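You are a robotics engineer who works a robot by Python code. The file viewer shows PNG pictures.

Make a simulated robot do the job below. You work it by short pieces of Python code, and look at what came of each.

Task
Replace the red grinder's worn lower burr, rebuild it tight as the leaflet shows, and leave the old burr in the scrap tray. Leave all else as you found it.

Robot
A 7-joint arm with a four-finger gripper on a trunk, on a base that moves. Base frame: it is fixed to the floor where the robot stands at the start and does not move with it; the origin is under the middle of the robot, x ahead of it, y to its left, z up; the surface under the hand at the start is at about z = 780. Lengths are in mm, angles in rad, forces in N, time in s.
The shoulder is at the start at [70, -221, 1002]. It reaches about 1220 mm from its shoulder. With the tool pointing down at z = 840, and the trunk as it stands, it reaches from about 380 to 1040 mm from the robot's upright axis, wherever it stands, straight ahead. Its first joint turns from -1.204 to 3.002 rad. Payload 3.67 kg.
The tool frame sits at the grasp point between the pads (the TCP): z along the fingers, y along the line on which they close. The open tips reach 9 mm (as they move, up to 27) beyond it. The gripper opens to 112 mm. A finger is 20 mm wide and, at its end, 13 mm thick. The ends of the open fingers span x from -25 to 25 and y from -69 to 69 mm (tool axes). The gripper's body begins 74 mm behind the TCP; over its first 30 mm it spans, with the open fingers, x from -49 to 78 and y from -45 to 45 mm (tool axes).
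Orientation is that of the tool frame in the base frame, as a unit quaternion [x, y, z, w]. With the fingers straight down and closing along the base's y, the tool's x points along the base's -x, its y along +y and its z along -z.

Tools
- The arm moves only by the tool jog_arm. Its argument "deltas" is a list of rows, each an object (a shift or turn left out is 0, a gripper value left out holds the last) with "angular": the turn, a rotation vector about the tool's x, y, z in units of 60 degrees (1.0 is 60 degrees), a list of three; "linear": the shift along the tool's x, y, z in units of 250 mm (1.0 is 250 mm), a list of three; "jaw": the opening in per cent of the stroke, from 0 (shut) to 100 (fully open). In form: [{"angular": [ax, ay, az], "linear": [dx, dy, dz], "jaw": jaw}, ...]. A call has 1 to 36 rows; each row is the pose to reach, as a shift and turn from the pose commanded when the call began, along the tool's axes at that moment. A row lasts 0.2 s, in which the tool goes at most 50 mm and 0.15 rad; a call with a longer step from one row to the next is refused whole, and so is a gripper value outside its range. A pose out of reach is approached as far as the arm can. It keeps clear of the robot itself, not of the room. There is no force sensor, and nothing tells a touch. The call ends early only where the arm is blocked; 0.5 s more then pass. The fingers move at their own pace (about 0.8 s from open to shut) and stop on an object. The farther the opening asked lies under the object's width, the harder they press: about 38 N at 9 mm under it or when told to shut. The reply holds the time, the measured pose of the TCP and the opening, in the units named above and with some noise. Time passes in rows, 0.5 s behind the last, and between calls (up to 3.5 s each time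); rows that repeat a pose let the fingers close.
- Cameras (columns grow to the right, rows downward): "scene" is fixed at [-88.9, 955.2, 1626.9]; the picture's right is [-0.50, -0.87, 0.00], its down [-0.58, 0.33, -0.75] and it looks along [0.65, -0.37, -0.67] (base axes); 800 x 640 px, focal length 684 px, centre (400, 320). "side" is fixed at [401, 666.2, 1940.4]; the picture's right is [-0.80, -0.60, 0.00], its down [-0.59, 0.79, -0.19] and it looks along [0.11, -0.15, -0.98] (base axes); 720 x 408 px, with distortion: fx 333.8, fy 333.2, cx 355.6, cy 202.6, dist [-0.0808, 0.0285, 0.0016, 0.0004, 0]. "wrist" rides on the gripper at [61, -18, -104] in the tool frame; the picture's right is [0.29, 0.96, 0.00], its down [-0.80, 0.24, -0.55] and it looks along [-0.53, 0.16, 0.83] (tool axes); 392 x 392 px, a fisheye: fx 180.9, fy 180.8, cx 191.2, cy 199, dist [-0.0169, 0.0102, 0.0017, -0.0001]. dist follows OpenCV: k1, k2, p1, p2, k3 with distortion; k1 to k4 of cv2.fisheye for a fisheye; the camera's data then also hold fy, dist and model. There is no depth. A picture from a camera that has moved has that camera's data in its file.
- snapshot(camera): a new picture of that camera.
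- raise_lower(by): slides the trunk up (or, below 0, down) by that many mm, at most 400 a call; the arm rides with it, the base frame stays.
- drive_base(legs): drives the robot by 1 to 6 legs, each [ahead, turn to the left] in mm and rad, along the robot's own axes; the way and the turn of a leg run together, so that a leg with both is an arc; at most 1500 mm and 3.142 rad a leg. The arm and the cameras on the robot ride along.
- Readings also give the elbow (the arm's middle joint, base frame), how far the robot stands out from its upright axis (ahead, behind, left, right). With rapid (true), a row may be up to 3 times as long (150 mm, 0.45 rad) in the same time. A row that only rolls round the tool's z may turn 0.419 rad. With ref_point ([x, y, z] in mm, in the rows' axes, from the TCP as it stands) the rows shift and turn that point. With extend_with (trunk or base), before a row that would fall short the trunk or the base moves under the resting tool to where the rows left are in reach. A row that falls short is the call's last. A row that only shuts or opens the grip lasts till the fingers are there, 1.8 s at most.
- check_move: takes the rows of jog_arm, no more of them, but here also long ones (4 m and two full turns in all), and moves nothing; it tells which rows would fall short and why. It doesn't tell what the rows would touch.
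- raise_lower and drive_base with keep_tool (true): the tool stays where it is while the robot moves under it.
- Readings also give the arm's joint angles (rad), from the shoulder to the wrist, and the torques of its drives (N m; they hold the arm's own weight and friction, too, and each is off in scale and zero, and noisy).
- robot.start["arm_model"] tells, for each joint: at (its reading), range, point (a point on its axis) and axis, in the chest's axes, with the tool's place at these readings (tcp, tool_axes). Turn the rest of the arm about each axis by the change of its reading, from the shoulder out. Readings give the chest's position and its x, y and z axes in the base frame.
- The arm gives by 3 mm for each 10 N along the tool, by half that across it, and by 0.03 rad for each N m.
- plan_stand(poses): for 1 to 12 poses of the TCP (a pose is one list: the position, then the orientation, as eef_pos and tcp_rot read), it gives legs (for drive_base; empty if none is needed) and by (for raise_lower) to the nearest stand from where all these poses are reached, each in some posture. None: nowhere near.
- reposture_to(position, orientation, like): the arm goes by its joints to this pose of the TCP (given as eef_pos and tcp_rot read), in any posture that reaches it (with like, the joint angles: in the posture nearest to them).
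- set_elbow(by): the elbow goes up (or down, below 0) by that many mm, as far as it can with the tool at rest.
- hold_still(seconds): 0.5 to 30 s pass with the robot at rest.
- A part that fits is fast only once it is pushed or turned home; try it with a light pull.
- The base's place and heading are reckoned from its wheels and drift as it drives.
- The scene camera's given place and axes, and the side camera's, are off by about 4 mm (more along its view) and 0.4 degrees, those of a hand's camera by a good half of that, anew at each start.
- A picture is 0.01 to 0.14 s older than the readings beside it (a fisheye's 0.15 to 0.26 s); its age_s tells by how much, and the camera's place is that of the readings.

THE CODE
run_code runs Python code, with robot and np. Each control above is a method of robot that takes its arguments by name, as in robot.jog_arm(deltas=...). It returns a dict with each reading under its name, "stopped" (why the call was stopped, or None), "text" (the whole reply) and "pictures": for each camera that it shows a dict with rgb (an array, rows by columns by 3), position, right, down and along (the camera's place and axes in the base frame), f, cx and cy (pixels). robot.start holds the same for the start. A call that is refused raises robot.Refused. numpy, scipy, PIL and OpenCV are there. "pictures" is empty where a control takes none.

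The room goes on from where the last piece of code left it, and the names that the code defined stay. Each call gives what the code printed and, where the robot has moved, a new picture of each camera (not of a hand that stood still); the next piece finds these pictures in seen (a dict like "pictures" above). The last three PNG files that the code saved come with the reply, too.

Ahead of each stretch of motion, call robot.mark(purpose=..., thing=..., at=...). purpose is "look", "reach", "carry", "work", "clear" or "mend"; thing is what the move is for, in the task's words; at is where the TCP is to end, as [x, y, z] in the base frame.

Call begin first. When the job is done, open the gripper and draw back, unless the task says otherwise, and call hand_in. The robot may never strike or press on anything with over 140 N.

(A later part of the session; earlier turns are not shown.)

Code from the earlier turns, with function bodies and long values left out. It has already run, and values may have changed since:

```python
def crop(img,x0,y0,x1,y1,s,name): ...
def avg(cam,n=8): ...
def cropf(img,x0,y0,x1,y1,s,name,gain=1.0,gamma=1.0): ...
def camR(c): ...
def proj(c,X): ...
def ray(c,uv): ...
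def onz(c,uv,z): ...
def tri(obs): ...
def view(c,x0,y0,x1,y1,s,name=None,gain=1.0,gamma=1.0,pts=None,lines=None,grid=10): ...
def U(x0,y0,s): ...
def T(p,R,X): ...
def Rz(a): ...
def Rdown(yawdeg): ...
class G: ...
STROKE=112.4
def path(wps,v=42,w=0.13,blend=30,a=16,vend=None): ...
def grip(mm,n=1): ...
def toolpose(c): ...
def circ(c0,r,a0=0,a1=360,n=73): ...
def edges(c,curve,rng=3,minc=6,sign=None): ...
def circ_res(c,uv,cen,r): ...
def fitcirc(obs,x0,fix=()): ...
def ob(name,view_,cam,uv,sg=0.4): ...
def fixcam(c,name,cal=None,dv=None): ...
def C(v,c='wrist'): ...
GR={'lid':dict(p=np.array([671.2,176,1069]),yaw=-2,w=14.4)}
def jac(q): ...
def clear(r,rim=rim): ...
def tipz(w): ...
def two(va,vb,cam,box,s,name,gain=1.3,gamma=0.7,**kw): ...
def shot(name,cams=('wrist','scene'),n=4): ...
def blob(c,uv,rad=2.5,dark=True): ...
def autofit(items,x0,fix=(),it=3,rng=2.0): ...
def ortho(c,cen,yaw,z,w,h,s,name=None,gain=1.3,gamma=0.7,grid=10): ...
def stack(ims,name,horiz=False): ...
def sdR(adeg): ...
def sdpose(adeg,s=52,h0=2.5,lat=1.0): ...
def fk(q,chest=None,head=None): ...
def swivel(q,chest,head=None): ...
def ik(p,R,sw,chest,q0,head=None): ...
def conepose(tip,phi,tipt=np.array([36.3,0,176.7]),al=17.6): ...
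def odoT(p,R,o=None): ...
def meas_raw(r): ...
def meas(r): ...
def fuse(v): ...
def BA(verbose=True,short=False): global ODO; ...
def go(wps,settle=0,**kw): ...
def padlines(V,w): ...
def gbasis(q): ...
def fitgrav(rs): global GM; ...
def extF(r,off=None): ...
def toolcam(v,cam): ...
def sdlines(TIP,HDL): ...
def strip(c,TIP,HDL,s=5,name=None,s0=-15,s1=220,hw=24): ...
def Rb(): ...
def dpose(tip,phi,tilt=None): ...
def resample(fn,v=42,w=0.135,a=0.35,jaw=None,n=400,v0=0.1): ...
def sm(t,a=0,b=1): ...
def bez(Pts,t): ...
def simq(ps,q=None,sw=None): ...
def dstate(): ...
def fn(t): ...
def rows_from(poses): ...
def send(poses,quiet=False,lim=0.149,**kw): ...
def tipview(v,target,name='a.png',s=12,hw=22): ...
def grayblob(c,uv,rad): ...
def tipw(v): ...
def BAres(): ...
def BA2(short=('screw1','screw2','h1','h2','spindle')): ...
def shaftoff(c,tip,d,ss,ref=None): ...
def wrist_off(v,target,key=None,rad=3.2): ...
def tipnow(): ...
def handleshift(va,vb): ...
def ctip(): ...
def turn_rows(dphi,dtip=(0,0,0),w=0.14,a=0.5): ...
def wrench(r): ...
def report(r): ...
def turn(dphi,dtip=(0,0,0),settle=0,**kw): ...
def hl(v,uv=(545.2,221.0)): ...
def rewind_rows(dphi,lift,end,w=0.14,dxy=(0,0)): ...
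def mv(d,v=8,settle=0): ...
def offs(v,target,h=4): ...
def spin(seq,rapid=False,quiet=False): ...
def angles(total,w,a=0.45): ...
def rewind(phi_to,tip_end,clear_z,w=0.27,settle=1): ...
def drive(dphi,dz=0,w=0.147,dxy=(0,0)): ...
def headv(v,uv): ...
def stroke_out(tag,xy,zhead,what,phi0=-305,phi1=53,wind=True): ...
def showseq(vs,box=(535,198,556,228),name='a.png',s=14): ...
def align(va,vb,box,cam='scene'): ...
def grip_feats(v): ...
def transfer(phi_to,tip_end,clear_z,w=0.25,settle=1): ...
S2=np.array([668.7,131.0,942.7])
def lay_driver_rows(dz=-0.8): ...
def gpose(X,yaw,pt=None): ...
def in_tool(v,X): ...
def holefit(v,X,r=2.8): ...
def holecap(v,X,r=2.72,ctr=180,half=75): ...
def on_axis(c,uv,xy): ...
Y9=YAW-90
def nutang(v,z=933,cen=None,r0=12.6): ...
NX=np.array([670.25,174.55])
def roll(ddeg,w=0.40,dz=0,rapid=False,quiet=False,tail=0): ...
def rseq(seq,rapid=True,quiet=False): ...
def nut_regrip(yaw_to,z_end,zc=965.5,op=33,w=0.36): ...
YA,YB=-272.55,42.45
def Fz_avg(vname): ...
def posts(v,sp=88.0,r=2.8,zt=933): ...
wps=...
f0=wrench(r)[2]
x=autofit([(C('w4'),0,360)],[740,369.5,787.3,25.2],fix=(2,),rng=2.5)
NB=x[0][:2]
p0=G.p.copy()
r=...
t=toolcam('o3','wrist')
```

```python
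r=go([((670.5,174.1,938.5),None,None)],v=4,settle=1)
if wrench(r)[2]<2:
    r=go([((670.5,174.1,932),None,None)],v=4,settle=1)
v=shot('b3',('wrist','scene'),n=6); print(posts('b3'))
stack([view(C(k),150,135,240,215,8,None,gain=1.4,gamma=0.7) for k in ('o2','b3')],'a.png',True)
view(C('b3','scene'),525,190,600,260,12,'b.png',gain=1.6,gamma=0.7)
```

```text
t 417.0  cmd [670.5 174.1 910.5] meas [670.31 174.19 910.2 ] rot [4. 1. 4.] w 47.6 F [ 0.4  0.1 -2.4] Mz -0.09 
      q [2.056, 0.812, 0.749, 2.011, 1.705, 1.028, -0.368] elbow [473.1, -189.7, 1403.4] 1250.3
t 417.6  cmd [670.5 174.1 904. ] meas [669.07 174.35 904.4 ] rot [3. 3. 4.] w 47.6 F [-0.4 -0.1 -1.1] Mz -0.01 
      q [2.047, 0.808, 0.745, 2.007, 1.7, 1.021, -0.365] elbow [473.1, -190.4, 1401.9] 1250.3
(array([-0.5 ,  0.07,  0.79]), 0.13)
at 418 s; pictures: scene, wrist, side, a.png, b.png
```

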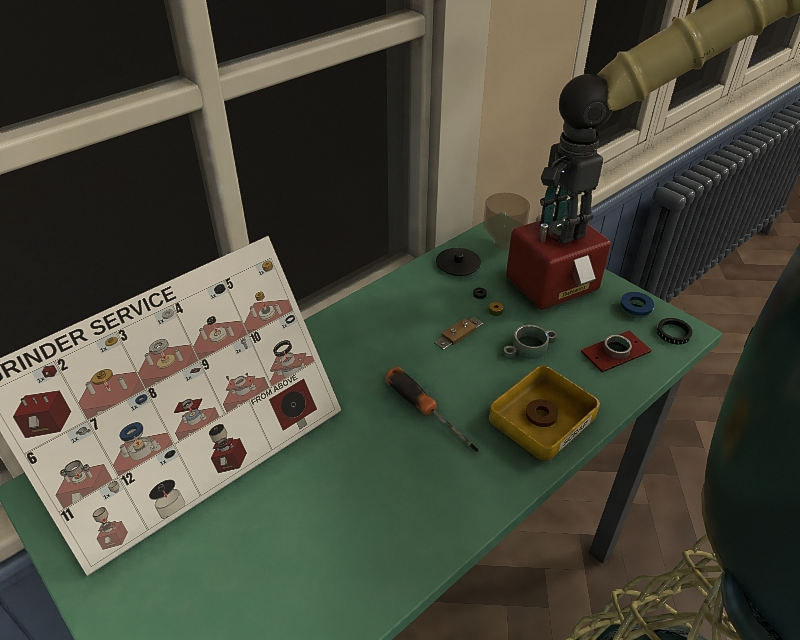

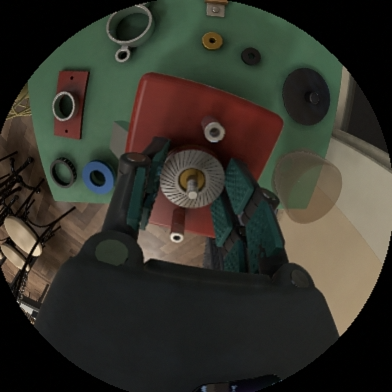

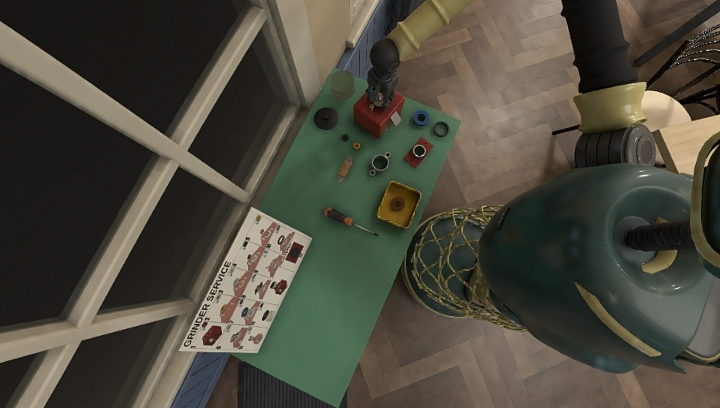

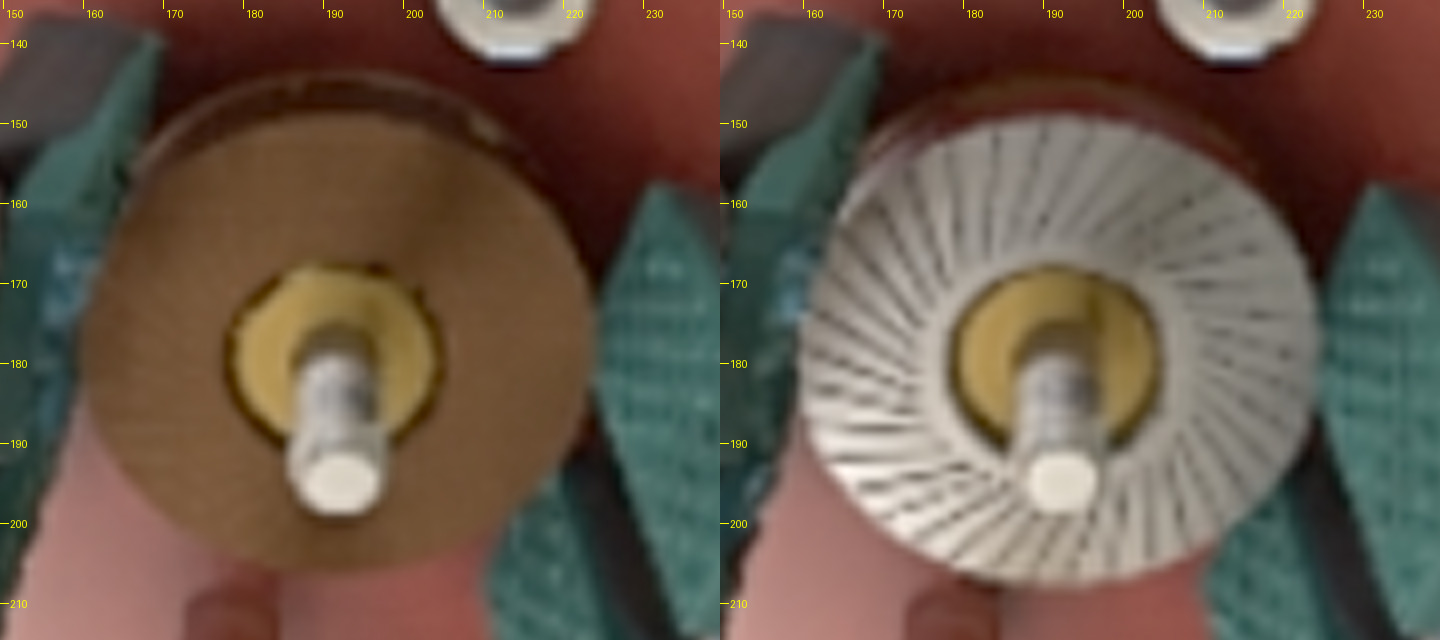

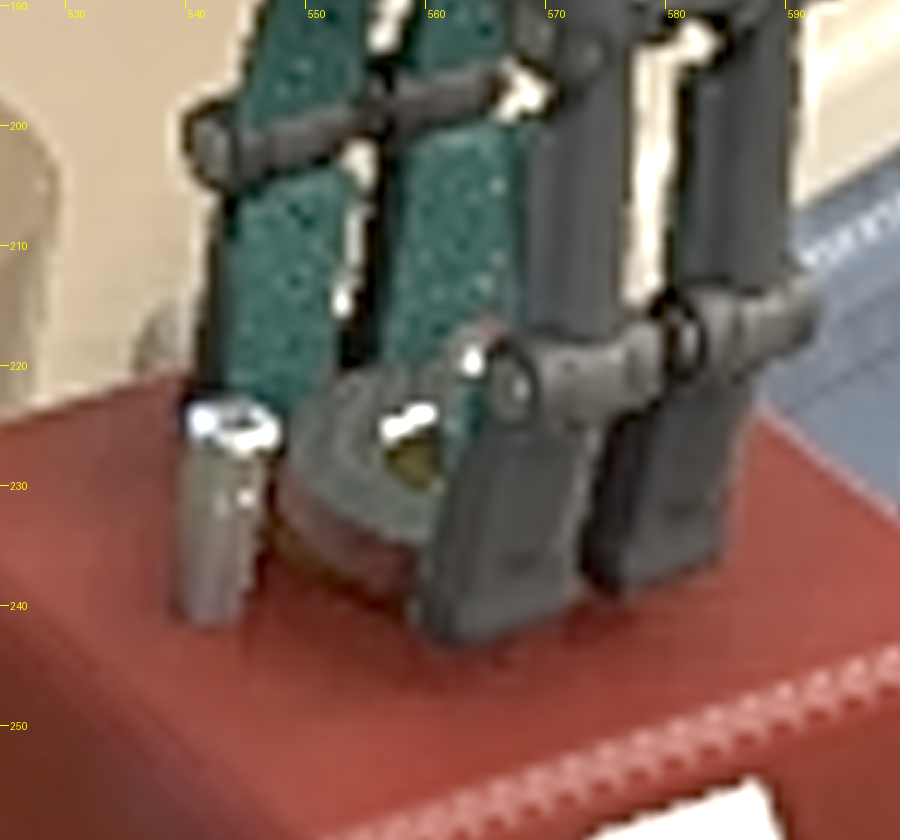

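```python
robot.mark(purpose='work',thing='new lower burr',at=[670.5,174.1,932])
r=mv((0,0,-3),v=3,settle=1)
v=shot('b4',('wrist',)); print(posts('b4'))
assert wrench(r)[2]>3
robot.mark(purpose='clear',thing='new lower burr',at=[670.5,174.1,960])
send([(G.p+[0,0,2.5],G.R,G.jaw),(G.p+[0,0,2.5],G.R,60/STROKE*100)])
x=autofit([(C('b1'),0,360),(C('b2'),0,360),(C('b3'),0,360)],[715,314,786.3,13],fix=(2,),rng=2.5); print('spacer',x)
SP=GR['spacer']['park']
robot.mark(purpose='reach',thing='black spacer',at=SP.tolist())
G.cp=np.array([0,0,27.])
r=go([((670.5,174.1,960),None,60,25),((670.5,174.1,985),None,50),((*SP[:2],985),None,34),((*SP[:2],828),None,34),((*SP[:2],807.8),None,34,10)],blend=30,settle=1)
v=shot('w5',('wrist','scene'),n=6)
t=toolcam('w5','wrist'); print(autofit([(t,0,360)],[0,0,21,13],fix=(2,),rng=2.0))
view(C('w5'),150,135,240,215,8,'a.png',gain=1.8,gamma=0.6)
view(C('w5','scene'),540,205,590,250,18,'b.png',gain=1.6,gamma=0.7)
```

```text
t 418.3  cmd [670.5 174.1 901. ] meas [668.77 174.55 904.4 ] rot [3. 3. 4.] w 47.6 F [-1.3 -0.8  7.9] Mz 0.04 
      q [2.046, 0.808, 0.745, 2.005, 1.7, 1.019, -0.367] elbow [476.6, -188.2, 1400.5] 1252.9
(array([-0.44,  0.26, -0.94]), 0.22)
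t 419.0  cmd [670.5 174.1 903.5] meas [669.07 173.95 903.9 ] rot [3. 3. 4.] w 59.8 F [-0.2  0.1 -0.2] Mz 0.03 
      q [2.047, 0.808, 0.745, 2.005, 1.7, 1.019, -0.367] elbow [473.6, -190.3, 1399.4] 1251.4
spacer (array([713.82, 314.24, 786.3 ,  13.38]), 0.67, [53, 60, 60])
t 422.1  cmd [715.  314.  780.8] meas [715.9  314.97 781.3 ] rot [ 4. -4.  7.] w 34.5 F [-1.1  0.  -0.6] Mz 0.05 
      q [1.792, 0.482, 0.796, 1.745, 1.677, 0.88, -0.241] elbow [573.4, -33.8, 1331.5] 1253.0
(array([-0.35,  0.31, 21.  , 13.  ]), 0.3, [26])
at 422 s; pictures: scene, wrist, side, a.png, b.png
```

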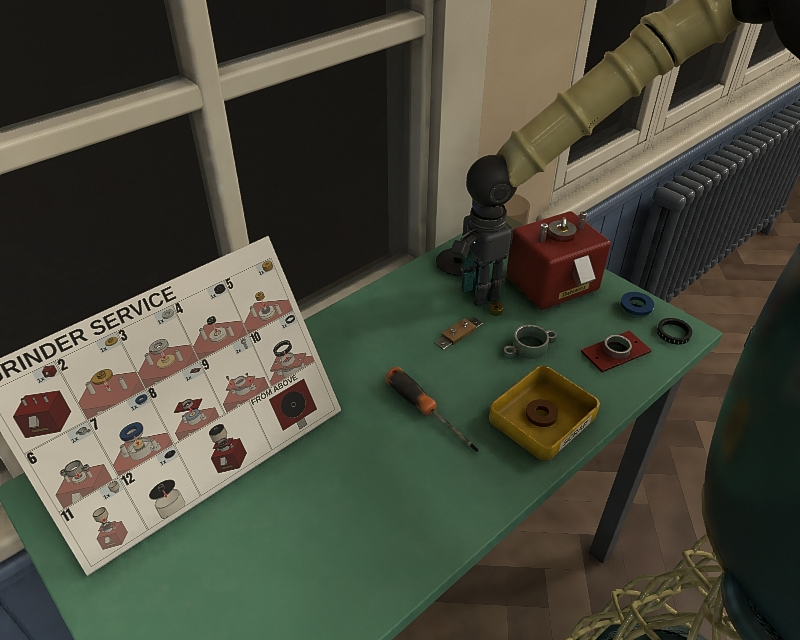

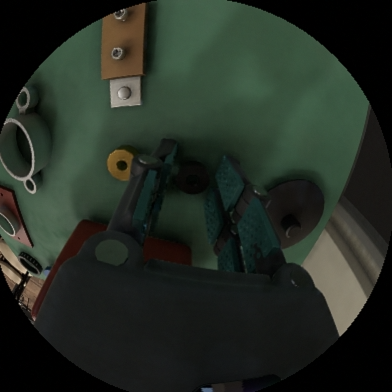

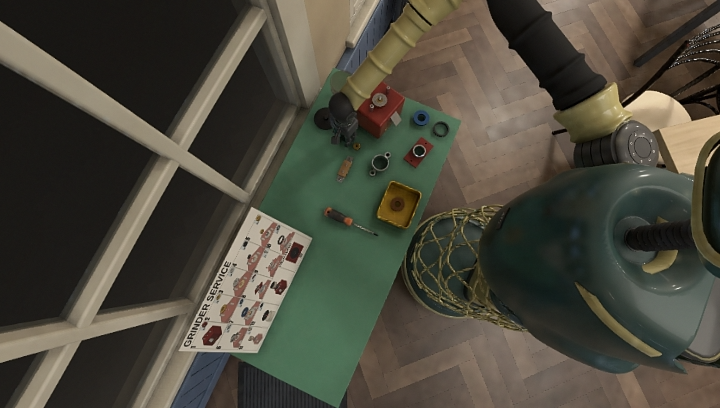

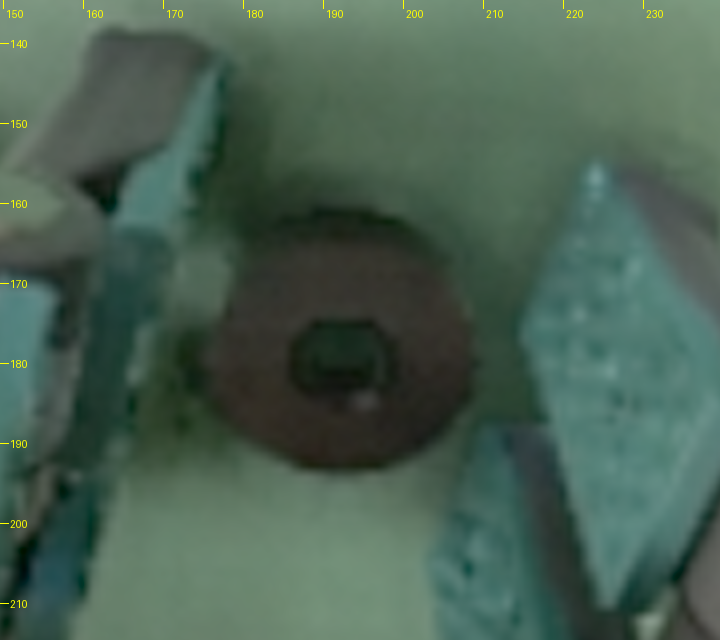

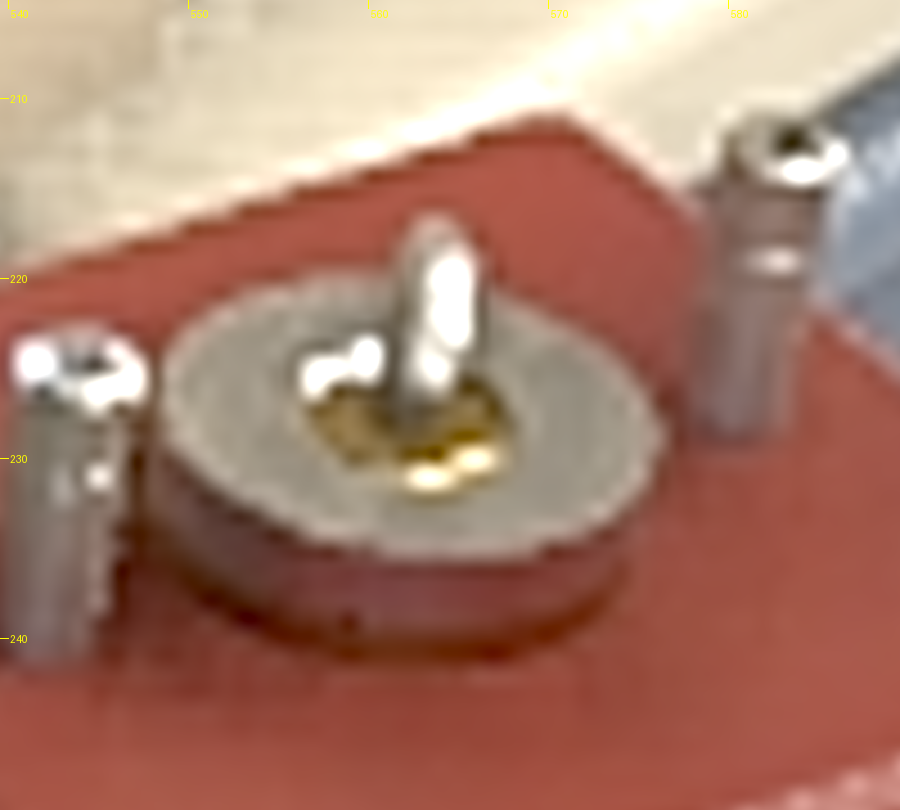

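```python
r=grip(14)
robot.mark(purpose='carry',thing='black spacer',at=[670.4,174.3,942.5])
G.cp=np.array([0,0,28.5])
r=go([((*SP[:2],990),None,None),((670.4,174.3,990),None,None),((670.4,174.3,966),None,None,12)],blend=25,settle=2)
v=shot('w6',('wrist','scene'),n=6); print(posts('w6'))
t=toolcam('w6','wrist'); print(autofit([(t,0,360)],[0,0,21,13],fix=(2,),rng=2.0),autofit([(t,0,360)],[-0.3,0,21,4.5],fix=(2,),rng=1.5))
t=toolcam('w3','wrist'); print(autofit([(t,0,360)],[0,0,21,13],fix=(2,),rng=2.0))
stack([view(C(k),160,145,225,210,11,None,gain=1.6,gamma=0.6) for k in ('w3','w6')],'a.png',True)
```

```text
t 422.9  cmd [715.  314.  780.8] meas [715.4  314.97 781.  ] rot [ 4. -4.  7.] w 22.1 F [ 0.  -0.6  1.1] Mz -0.1 
      q [1.791, 0.482, 0.796, 1.747, 1.676, 0.88, -0.241] elbow [573.4, -33.8, 1331.5] 1253.0
t 425.9  cmd [670.4 174.3 937.5] meas [671.77 173.89 936.3 ] rot [ 4. -4.  7.] w 22.1 F [ 0.6  0.4 -2.8] Mz 0.02 
      q [2.094, 0.824, 0.764, 2.021, 1.735, 1.063, -0.379] elbow [463.2, -197.2, 1414.0] 1250.7
(array([-0.29, -0.32, 31.51]), 0.21)
(array([-0.12,  0.07, 21.  , 13.12]), 0.74, [38]) (array([-0.83, -0.31, 21.  ,  4.61]), 0.47, [45])
(array([-0.29,  0.06, 21.  , 13.1 ]), 0.61, [36])
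at 426 s; pictures: scene, wrist, side, a.png
```

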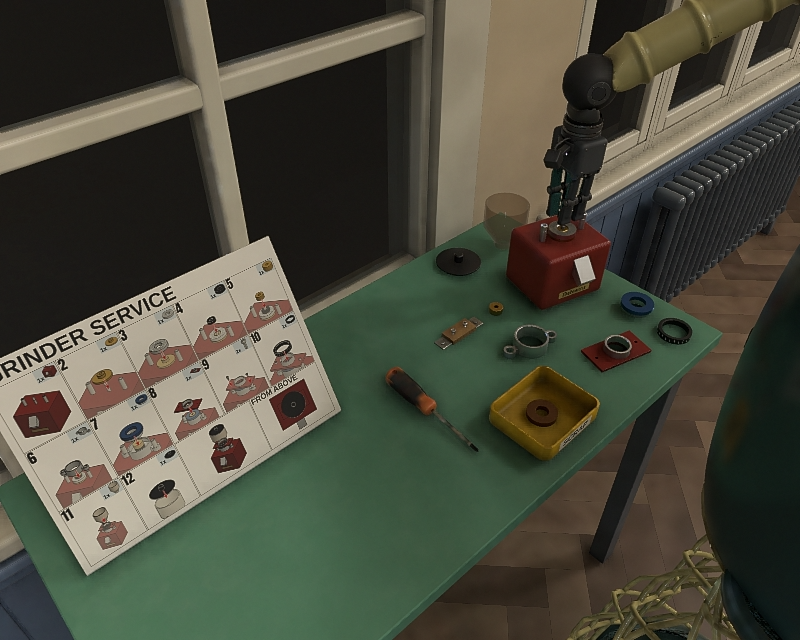

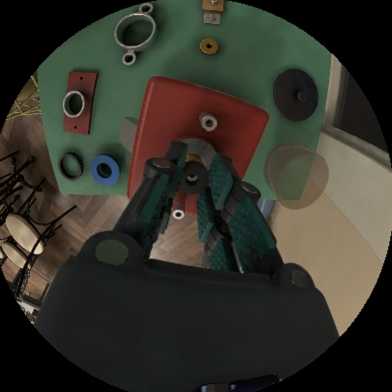

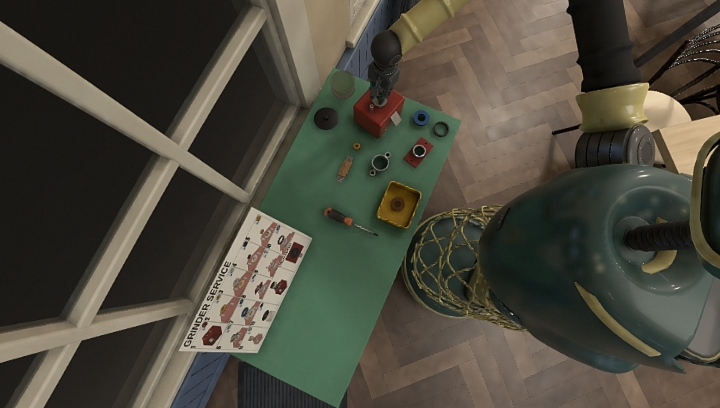

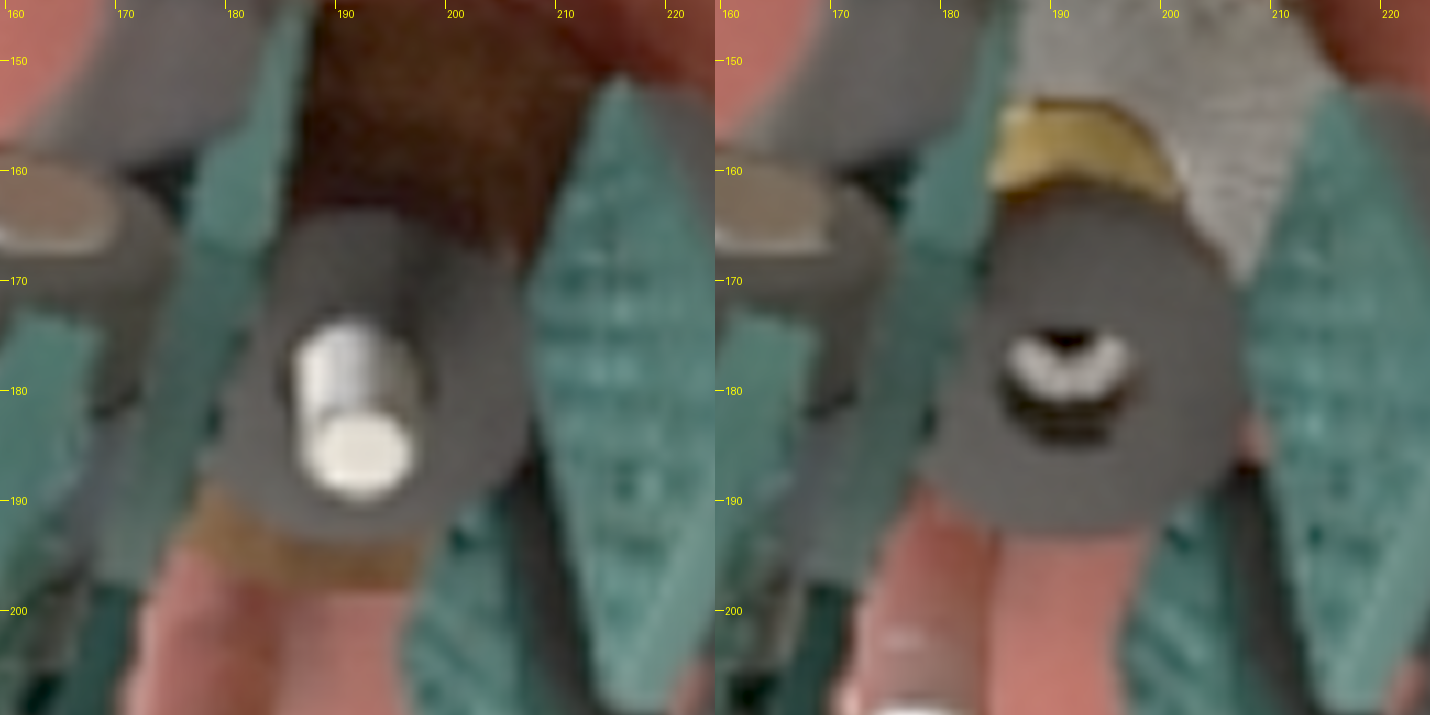

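```python
r=go([((670.1,174.3,957),None,None)],v=4,settle=0)
if wrench(r)[2]<2:
    r=go([((670.1,174.3,944),None,None,7),((670.1,174.3,940),None,None,3)],settle=1)
v=shot('w7',('wrist','scene'),n=6); print(posts('w7'))
stack([view(C(k),160,145,225,210,11,None,gain=1.6,gamma=0.6) for k in ('w2','w7')],'a.png',True)
```

```text
t 426.9  cmd [670.1 174.3 928.5] meas [670.77 174.39 928.3 ] rot [ 4. -4.  7.] w 22.1 F [-0.2 -1.1  0.2] Mz 0.07 
      q [2.082, 0.82, 0.759, 2.019, 1.724, 1.052, -0.372] elbow [467.2, -197.0, 1409.7] 1250.7
t 428.0  cmd [670.1 174.3 911.5] meas [670.27 175.19 913.1 ] rot [ 4. -4.  7.] w 22.1 F [ 1.2 -2.9  5. ] Mz -0.01 
      q [2.061, 0.812, 0.75, 2.012, 1.705, 1.031, -0.365] elbow [473.7, -189.3, 1403.4] 1250.9
(array([-0.35,  0.28,  8.65]), 0.12)
at 428 s; pictures: scene, wrist, side, a.png
```

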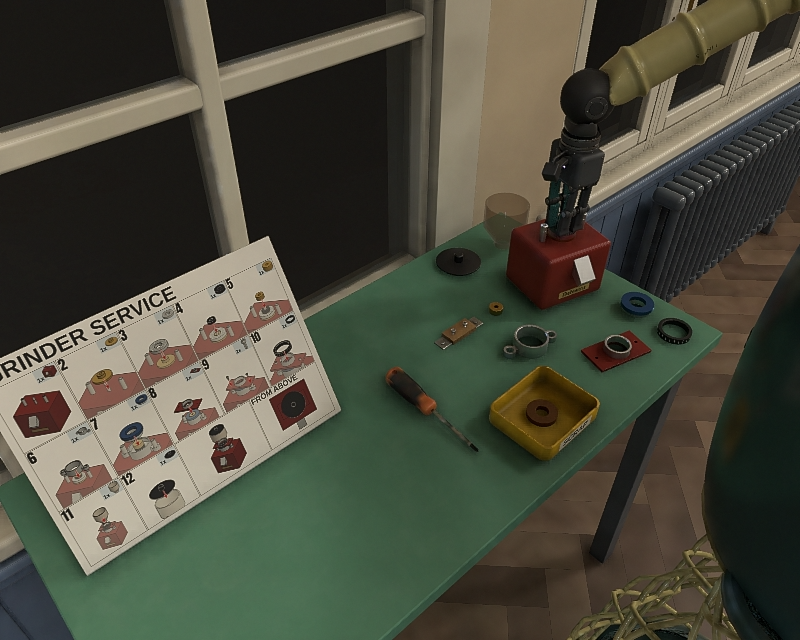

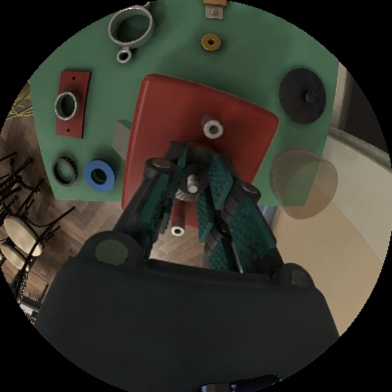

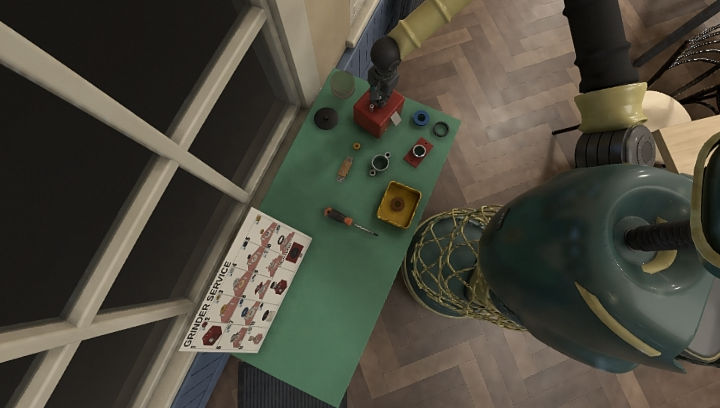

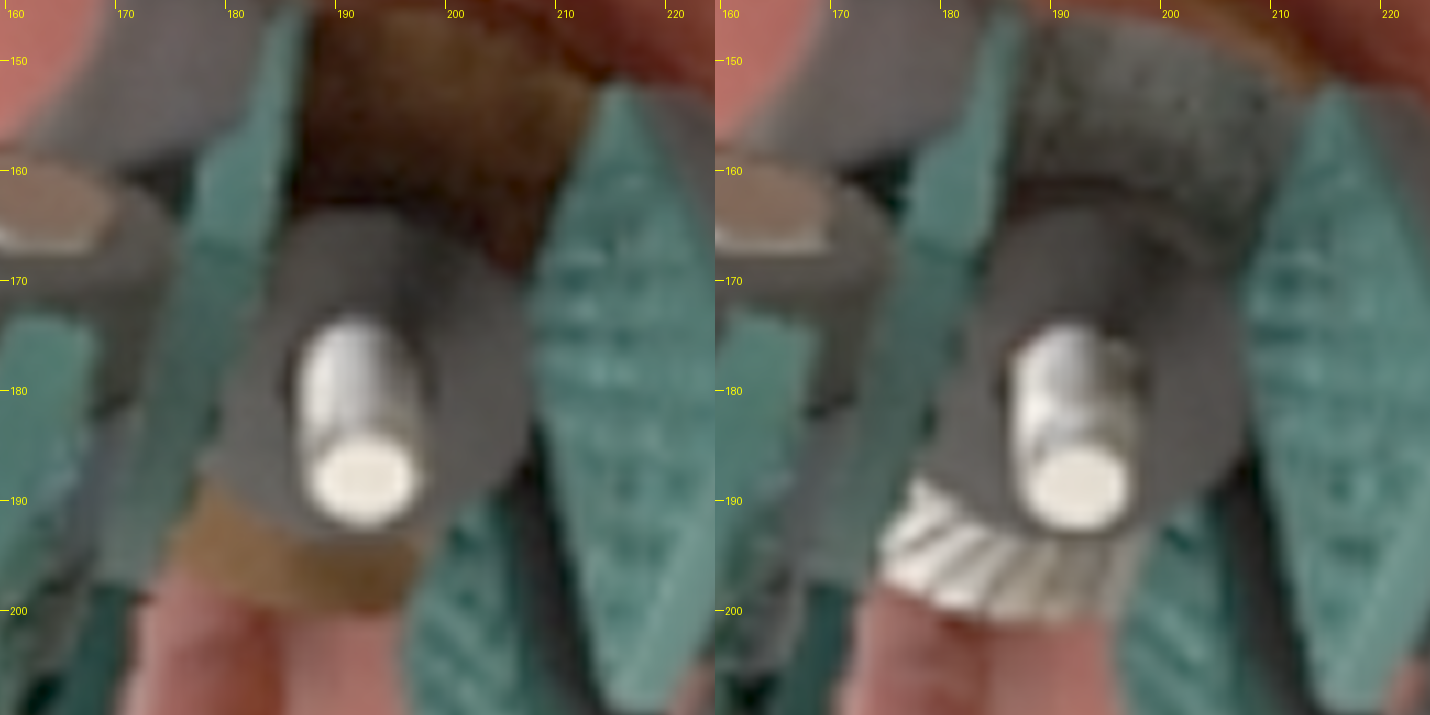

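```python
robot.mark(purpose='clear',thing='black spacer',at=[670.1,174.3,965])
send([(G.p+[0,0.3,1.8],G.R,G.jaw),(G.p+[0,0.3,1.8],G.R,34/STROKE*100)])
NP=GR['nut']['park']
robot.mark(purpose='reach',thing='burr nut',at=NP.tolist())
G.cp=np.array([0,0,27.])
r=go([((670.1,174.6,985),None,34),((*NP[:2],985),None,34),((*NP[:2],830),None,34),((*NP[:2],809),None,34,10)],blend=30,settle=1)
v=shot('m1',('wrist','scene'),n=6)
t=toolcam('m1','wrist'); print(autofit([(t,0,360)],[0,0,18,12.8],fix=(2,),rng=2.0))
view(C('m1'),150,135,240,215,8,'a.png',gain=1.8,gamma=0.6)
view(C('m1','scene'),540,205,590,250,18,'b.png',gain=1.6,gamma=0.7)
```

```text
t 428.7  cmd [670.1 174.6 913.3] meas [670.47 176.19 913.  ] rot [ 4. -4.  4.] w 33.5 F [-0.8  0.1 -0.5] Mz 0.15 
      q [2.061, 0.812, 0.75, 2.014, 1.705, 1.031, -0.363] elbow [473.7, -189.3, 1403.4] 1250.7
t 431.7  cmd [660. 316. 782.] meas [660.08 315.53 781.7 ] rot [ 3. -0.  7.] w 33.5 F [-1.  -0.   0.1] Mz 0.1 
      q [1.819, 0.494, 0.771, 1.88, 1.593, 0.86, -0.103] elbow [567.3, -41.5, 1339.6] 1252.3
(array([ 2.75, -0.47, 18.  , 12.4 ]), 0.21, [60])
at 432 s; pictures: scene, wrist, side, a.png, b.png
```

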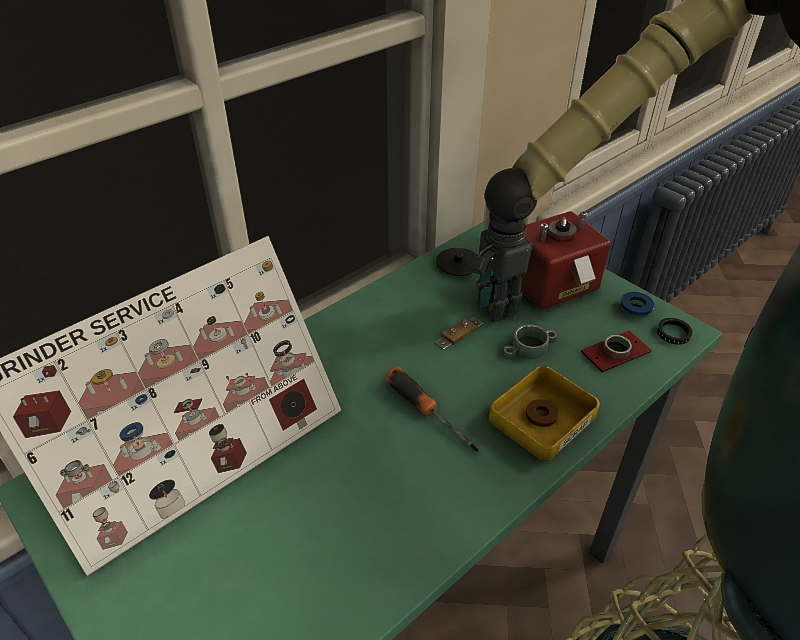

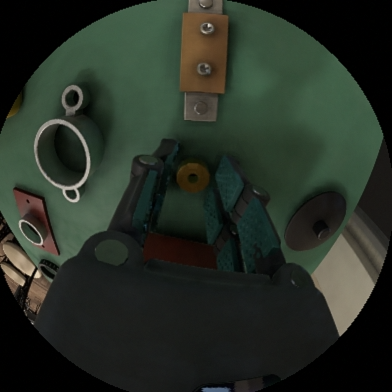

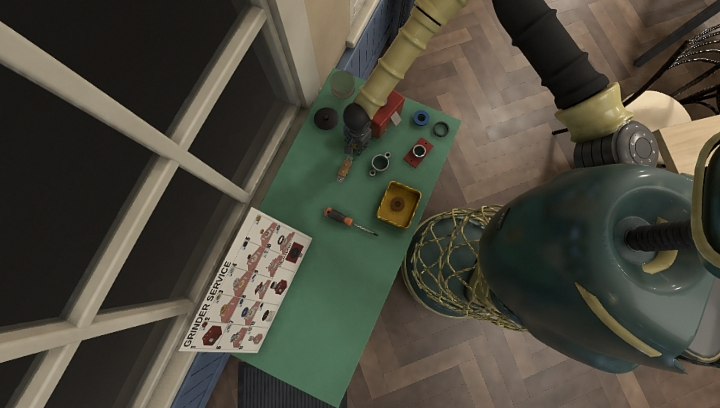

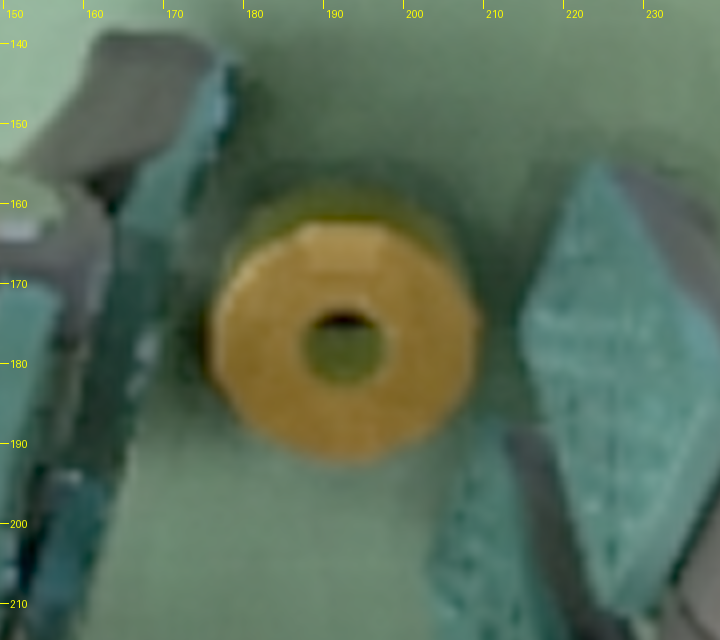

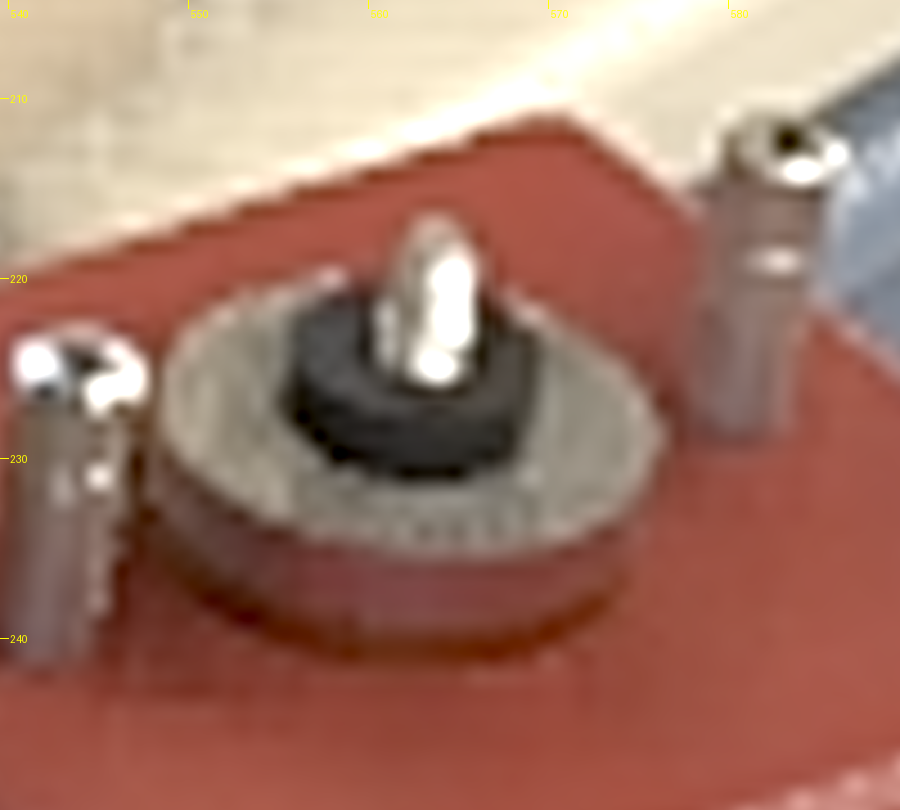

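```python
send([(G.p+[0,2.0,-0.3],G.R,G.jaw),(G.p+[0,2.0,-0.3],G.R,12/STROKE*100)])
robot.mark(purpose='carry',thing='burr nut',at=[*NX,955])
G.cp=np.array([0,0,30.])
p0=G.p.copy()
r=go([((*p0[:2],915),None,None),((660,316,965),Rdown(-80),None),((665,250,995),Rdown(-25),None),((*NX,992),Rdown(35),None),((*NX,968),Rdown(YB),None,20)],blend=20,settle=2); G.yaw=YB
v=shot('m2',('wrist','scene'),n=6)
t=toolcam('m2','wrist'); print(autofit([(t,0,360)],[0,0,18,4.2],fix=(2,),rng=1.5))
for k in ('m2','n8','n7_5'):
    c=C(k); x=holefit(k,np.array([*S2[:2],933.])); print(k,x,in_tool(k,x[0][:3]))
stack([view(C(k),140,110,230,210,8,None,gain=1.6,gamma=0.6) for k in ('n8','m2')],'a.png',True)
view(C('m2','scene'),525,190,600,260,12,'b.png',gain=1.6,gamma=0.7)
```

```text
t 432.3  cmd [660.  318.  781.7] meas [660.41 318.27 782.4 ] rot [ 4. -2.  7.] w 23.6 F [-0.3 -0.3 -1.3] Mz 0.01 
      q [1.819, 0.489, 0.773, 1.878, 1.595, 0.86, -0.101] elbow [570.2, -39.3, 1342.5] 1252.3
t 437.6  cmd [670.25 174.55 938.  ] meas [670.27 173.42 937.6 ] rot [-2. -1.  4.] w 23.6 F [-0.   0.4 -1.5] Mz 0.11 
      q [1.991, 0.887, 0.913, 2.023, 1.676, 1.171, -2.719] elbow [459.9, -220.3, 1374.5] 1250.1
(array([-1.25,  0.37, 18.  ,  4.44]), 0.3, [43])
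m2 (array([669.73, 130.26, 933.  ,   2.79]), 0.09, [60]) [ 30.31 -31.79  33.96]
n8 (array([669.58, 130.38, 933.  ,   2.9 ]), 0.18, [60]) [ 31.   -31.28  21.75]
n7_5 (array([669.51, 129.74, 933.  ,   2.84]), 0.18, [60]) [ 30.49 -31.86  24.38]
at 438 s; pictures: scene, wrist, side, a.png, b.png
```

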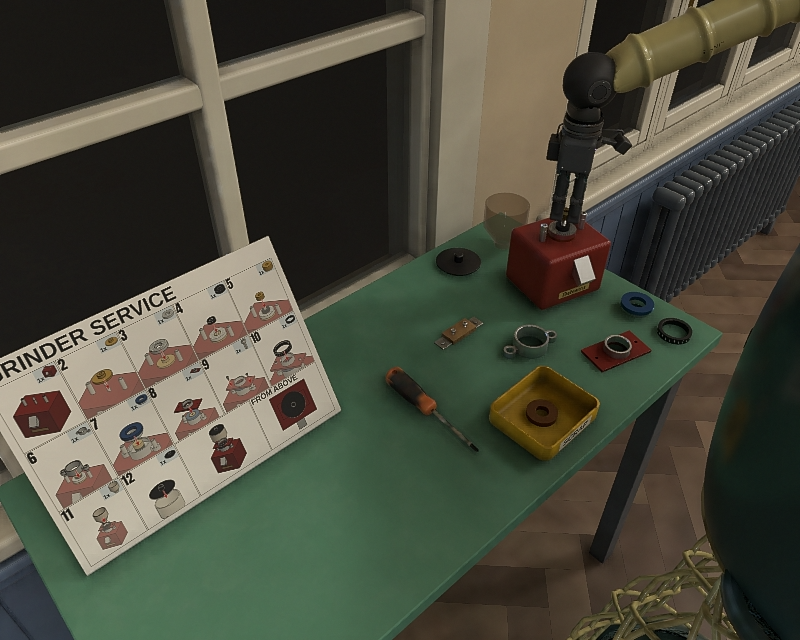

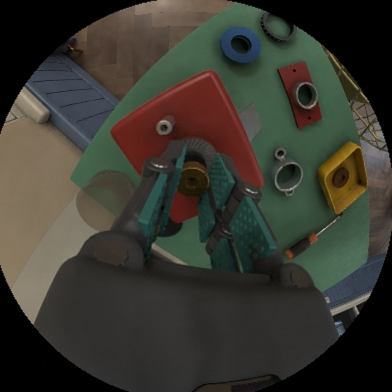

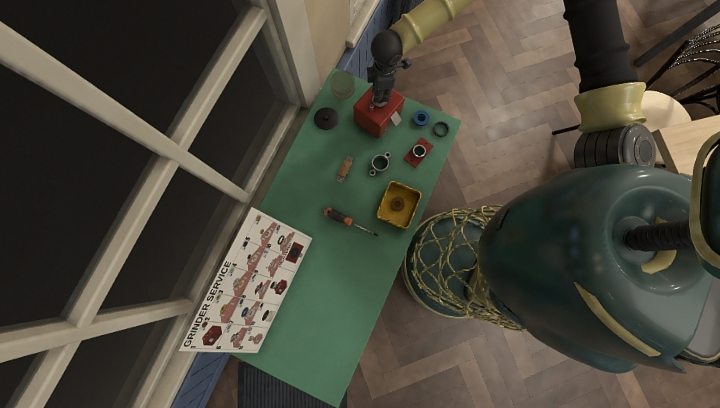

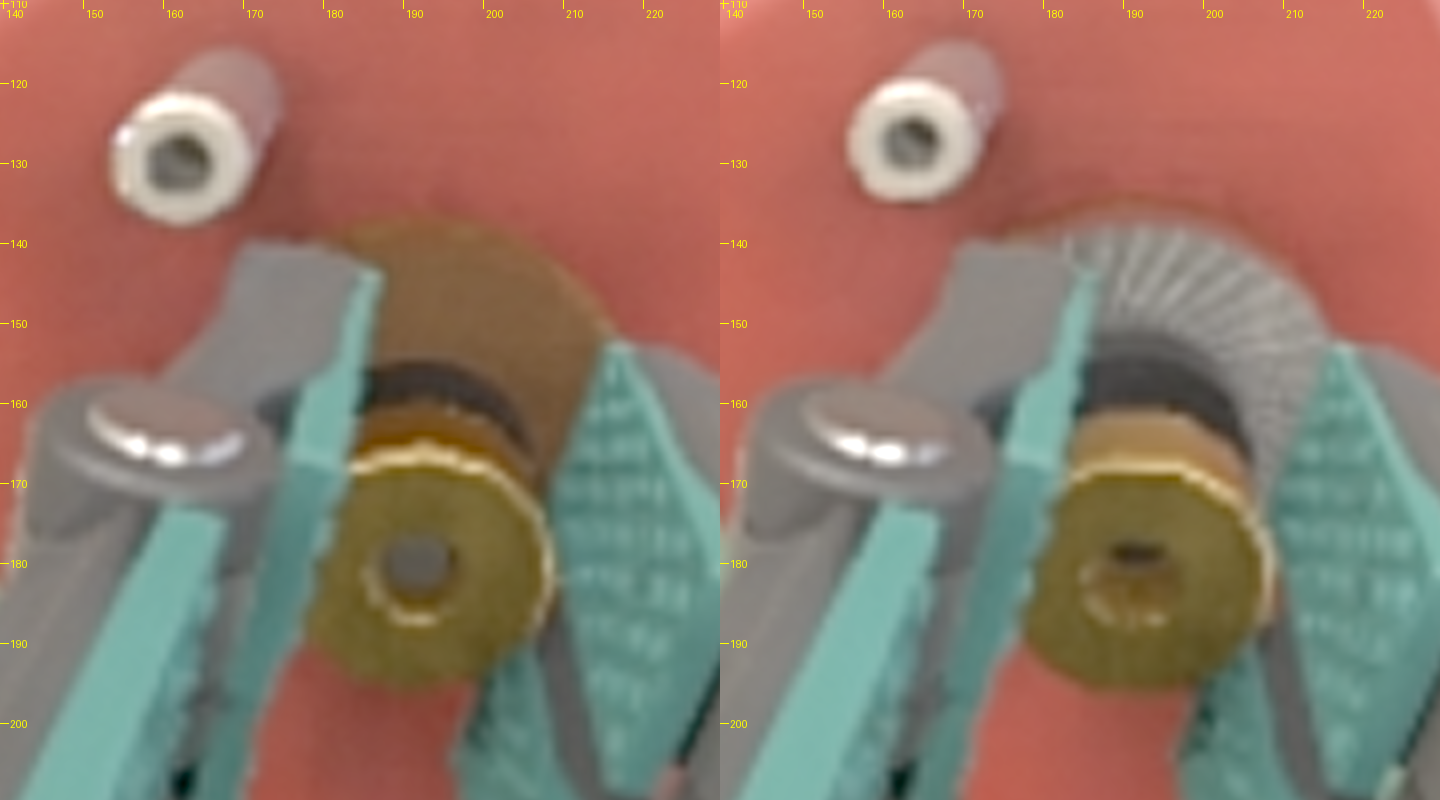

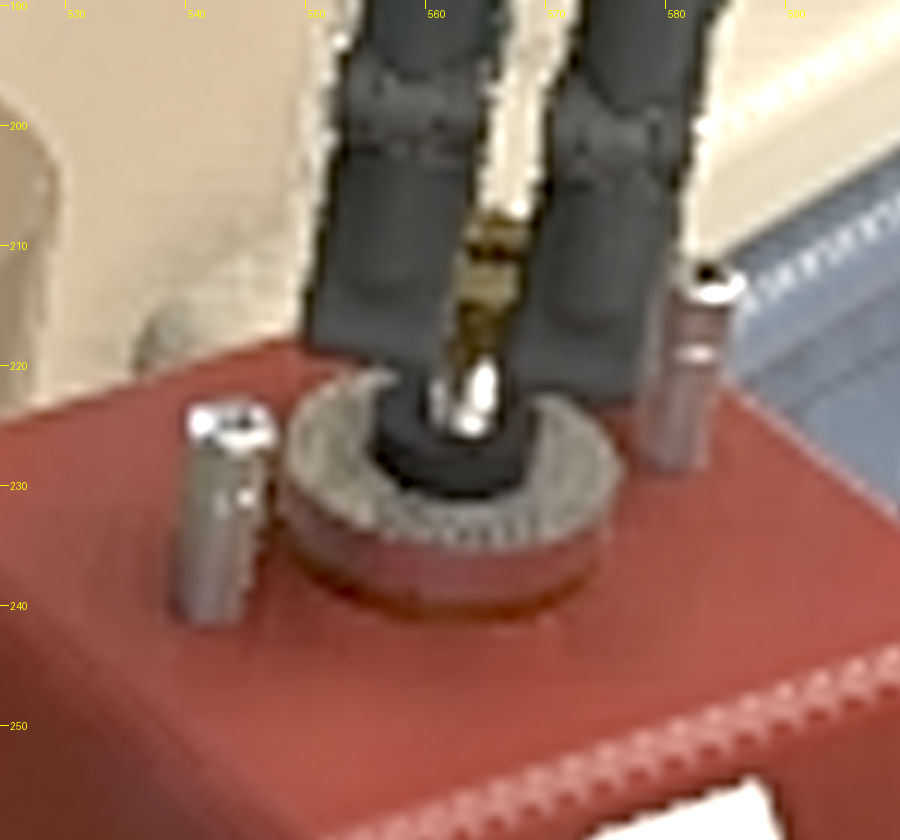

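```python
r=go([((NX[0]+0.2,NX[1],959),None,None)],v=4,settle=0)
if wrench(r)[2]<2.5:
    r=go([((NX[0]+0.2,NX[1],953),None,None)],v=3,settle=1)
v=shot('m3',('wrist','scene'),n=6)
for k in ('m3',):
    c=C(k); x=holefit(k,np.array([*S2[:2],933.])); print(k,x,in_tool(k,x[0][:3]))
stack([view(C(k),140,110,230,210,8,None,gain=1.6,gamma=0.6) for k in ('n8','m3')],'a.png',True)
```

```text
t 438.5  cmd [670.45 174.55 929.  ] meas [670.17 173.91 927.8 ] rot [-2. -1.  4.] w 23.6 F [ 0.2  0.2 -1.9] Mz 0.02 
      q [1.981, 0.883, 0.908, 2.019, 1.667, 1.159, -2.716] elbow [465.0, -220.5, 1369.9] 1250.0
t 439.4  cmd [670.45 174.55 923.  ] meas [669.79 173.45 926.2 ] rot [-1.  2.  2.] w 23.6 F [-0.9 -3.6  4.6] Mz 0.01 
      q [1.976, 0.881, 0.906, 2.016, 1.663, 1.155, -2.716] elbow [465.0, -212.5, 1368.9] 1250.2
m3 (array([669.32, 130.55, 933.  ,   2.87]), 0.17, [60]) [ 30.25 -31.32  22.59]
at 439 s; pictures: scene, wrist, side, a.png
```

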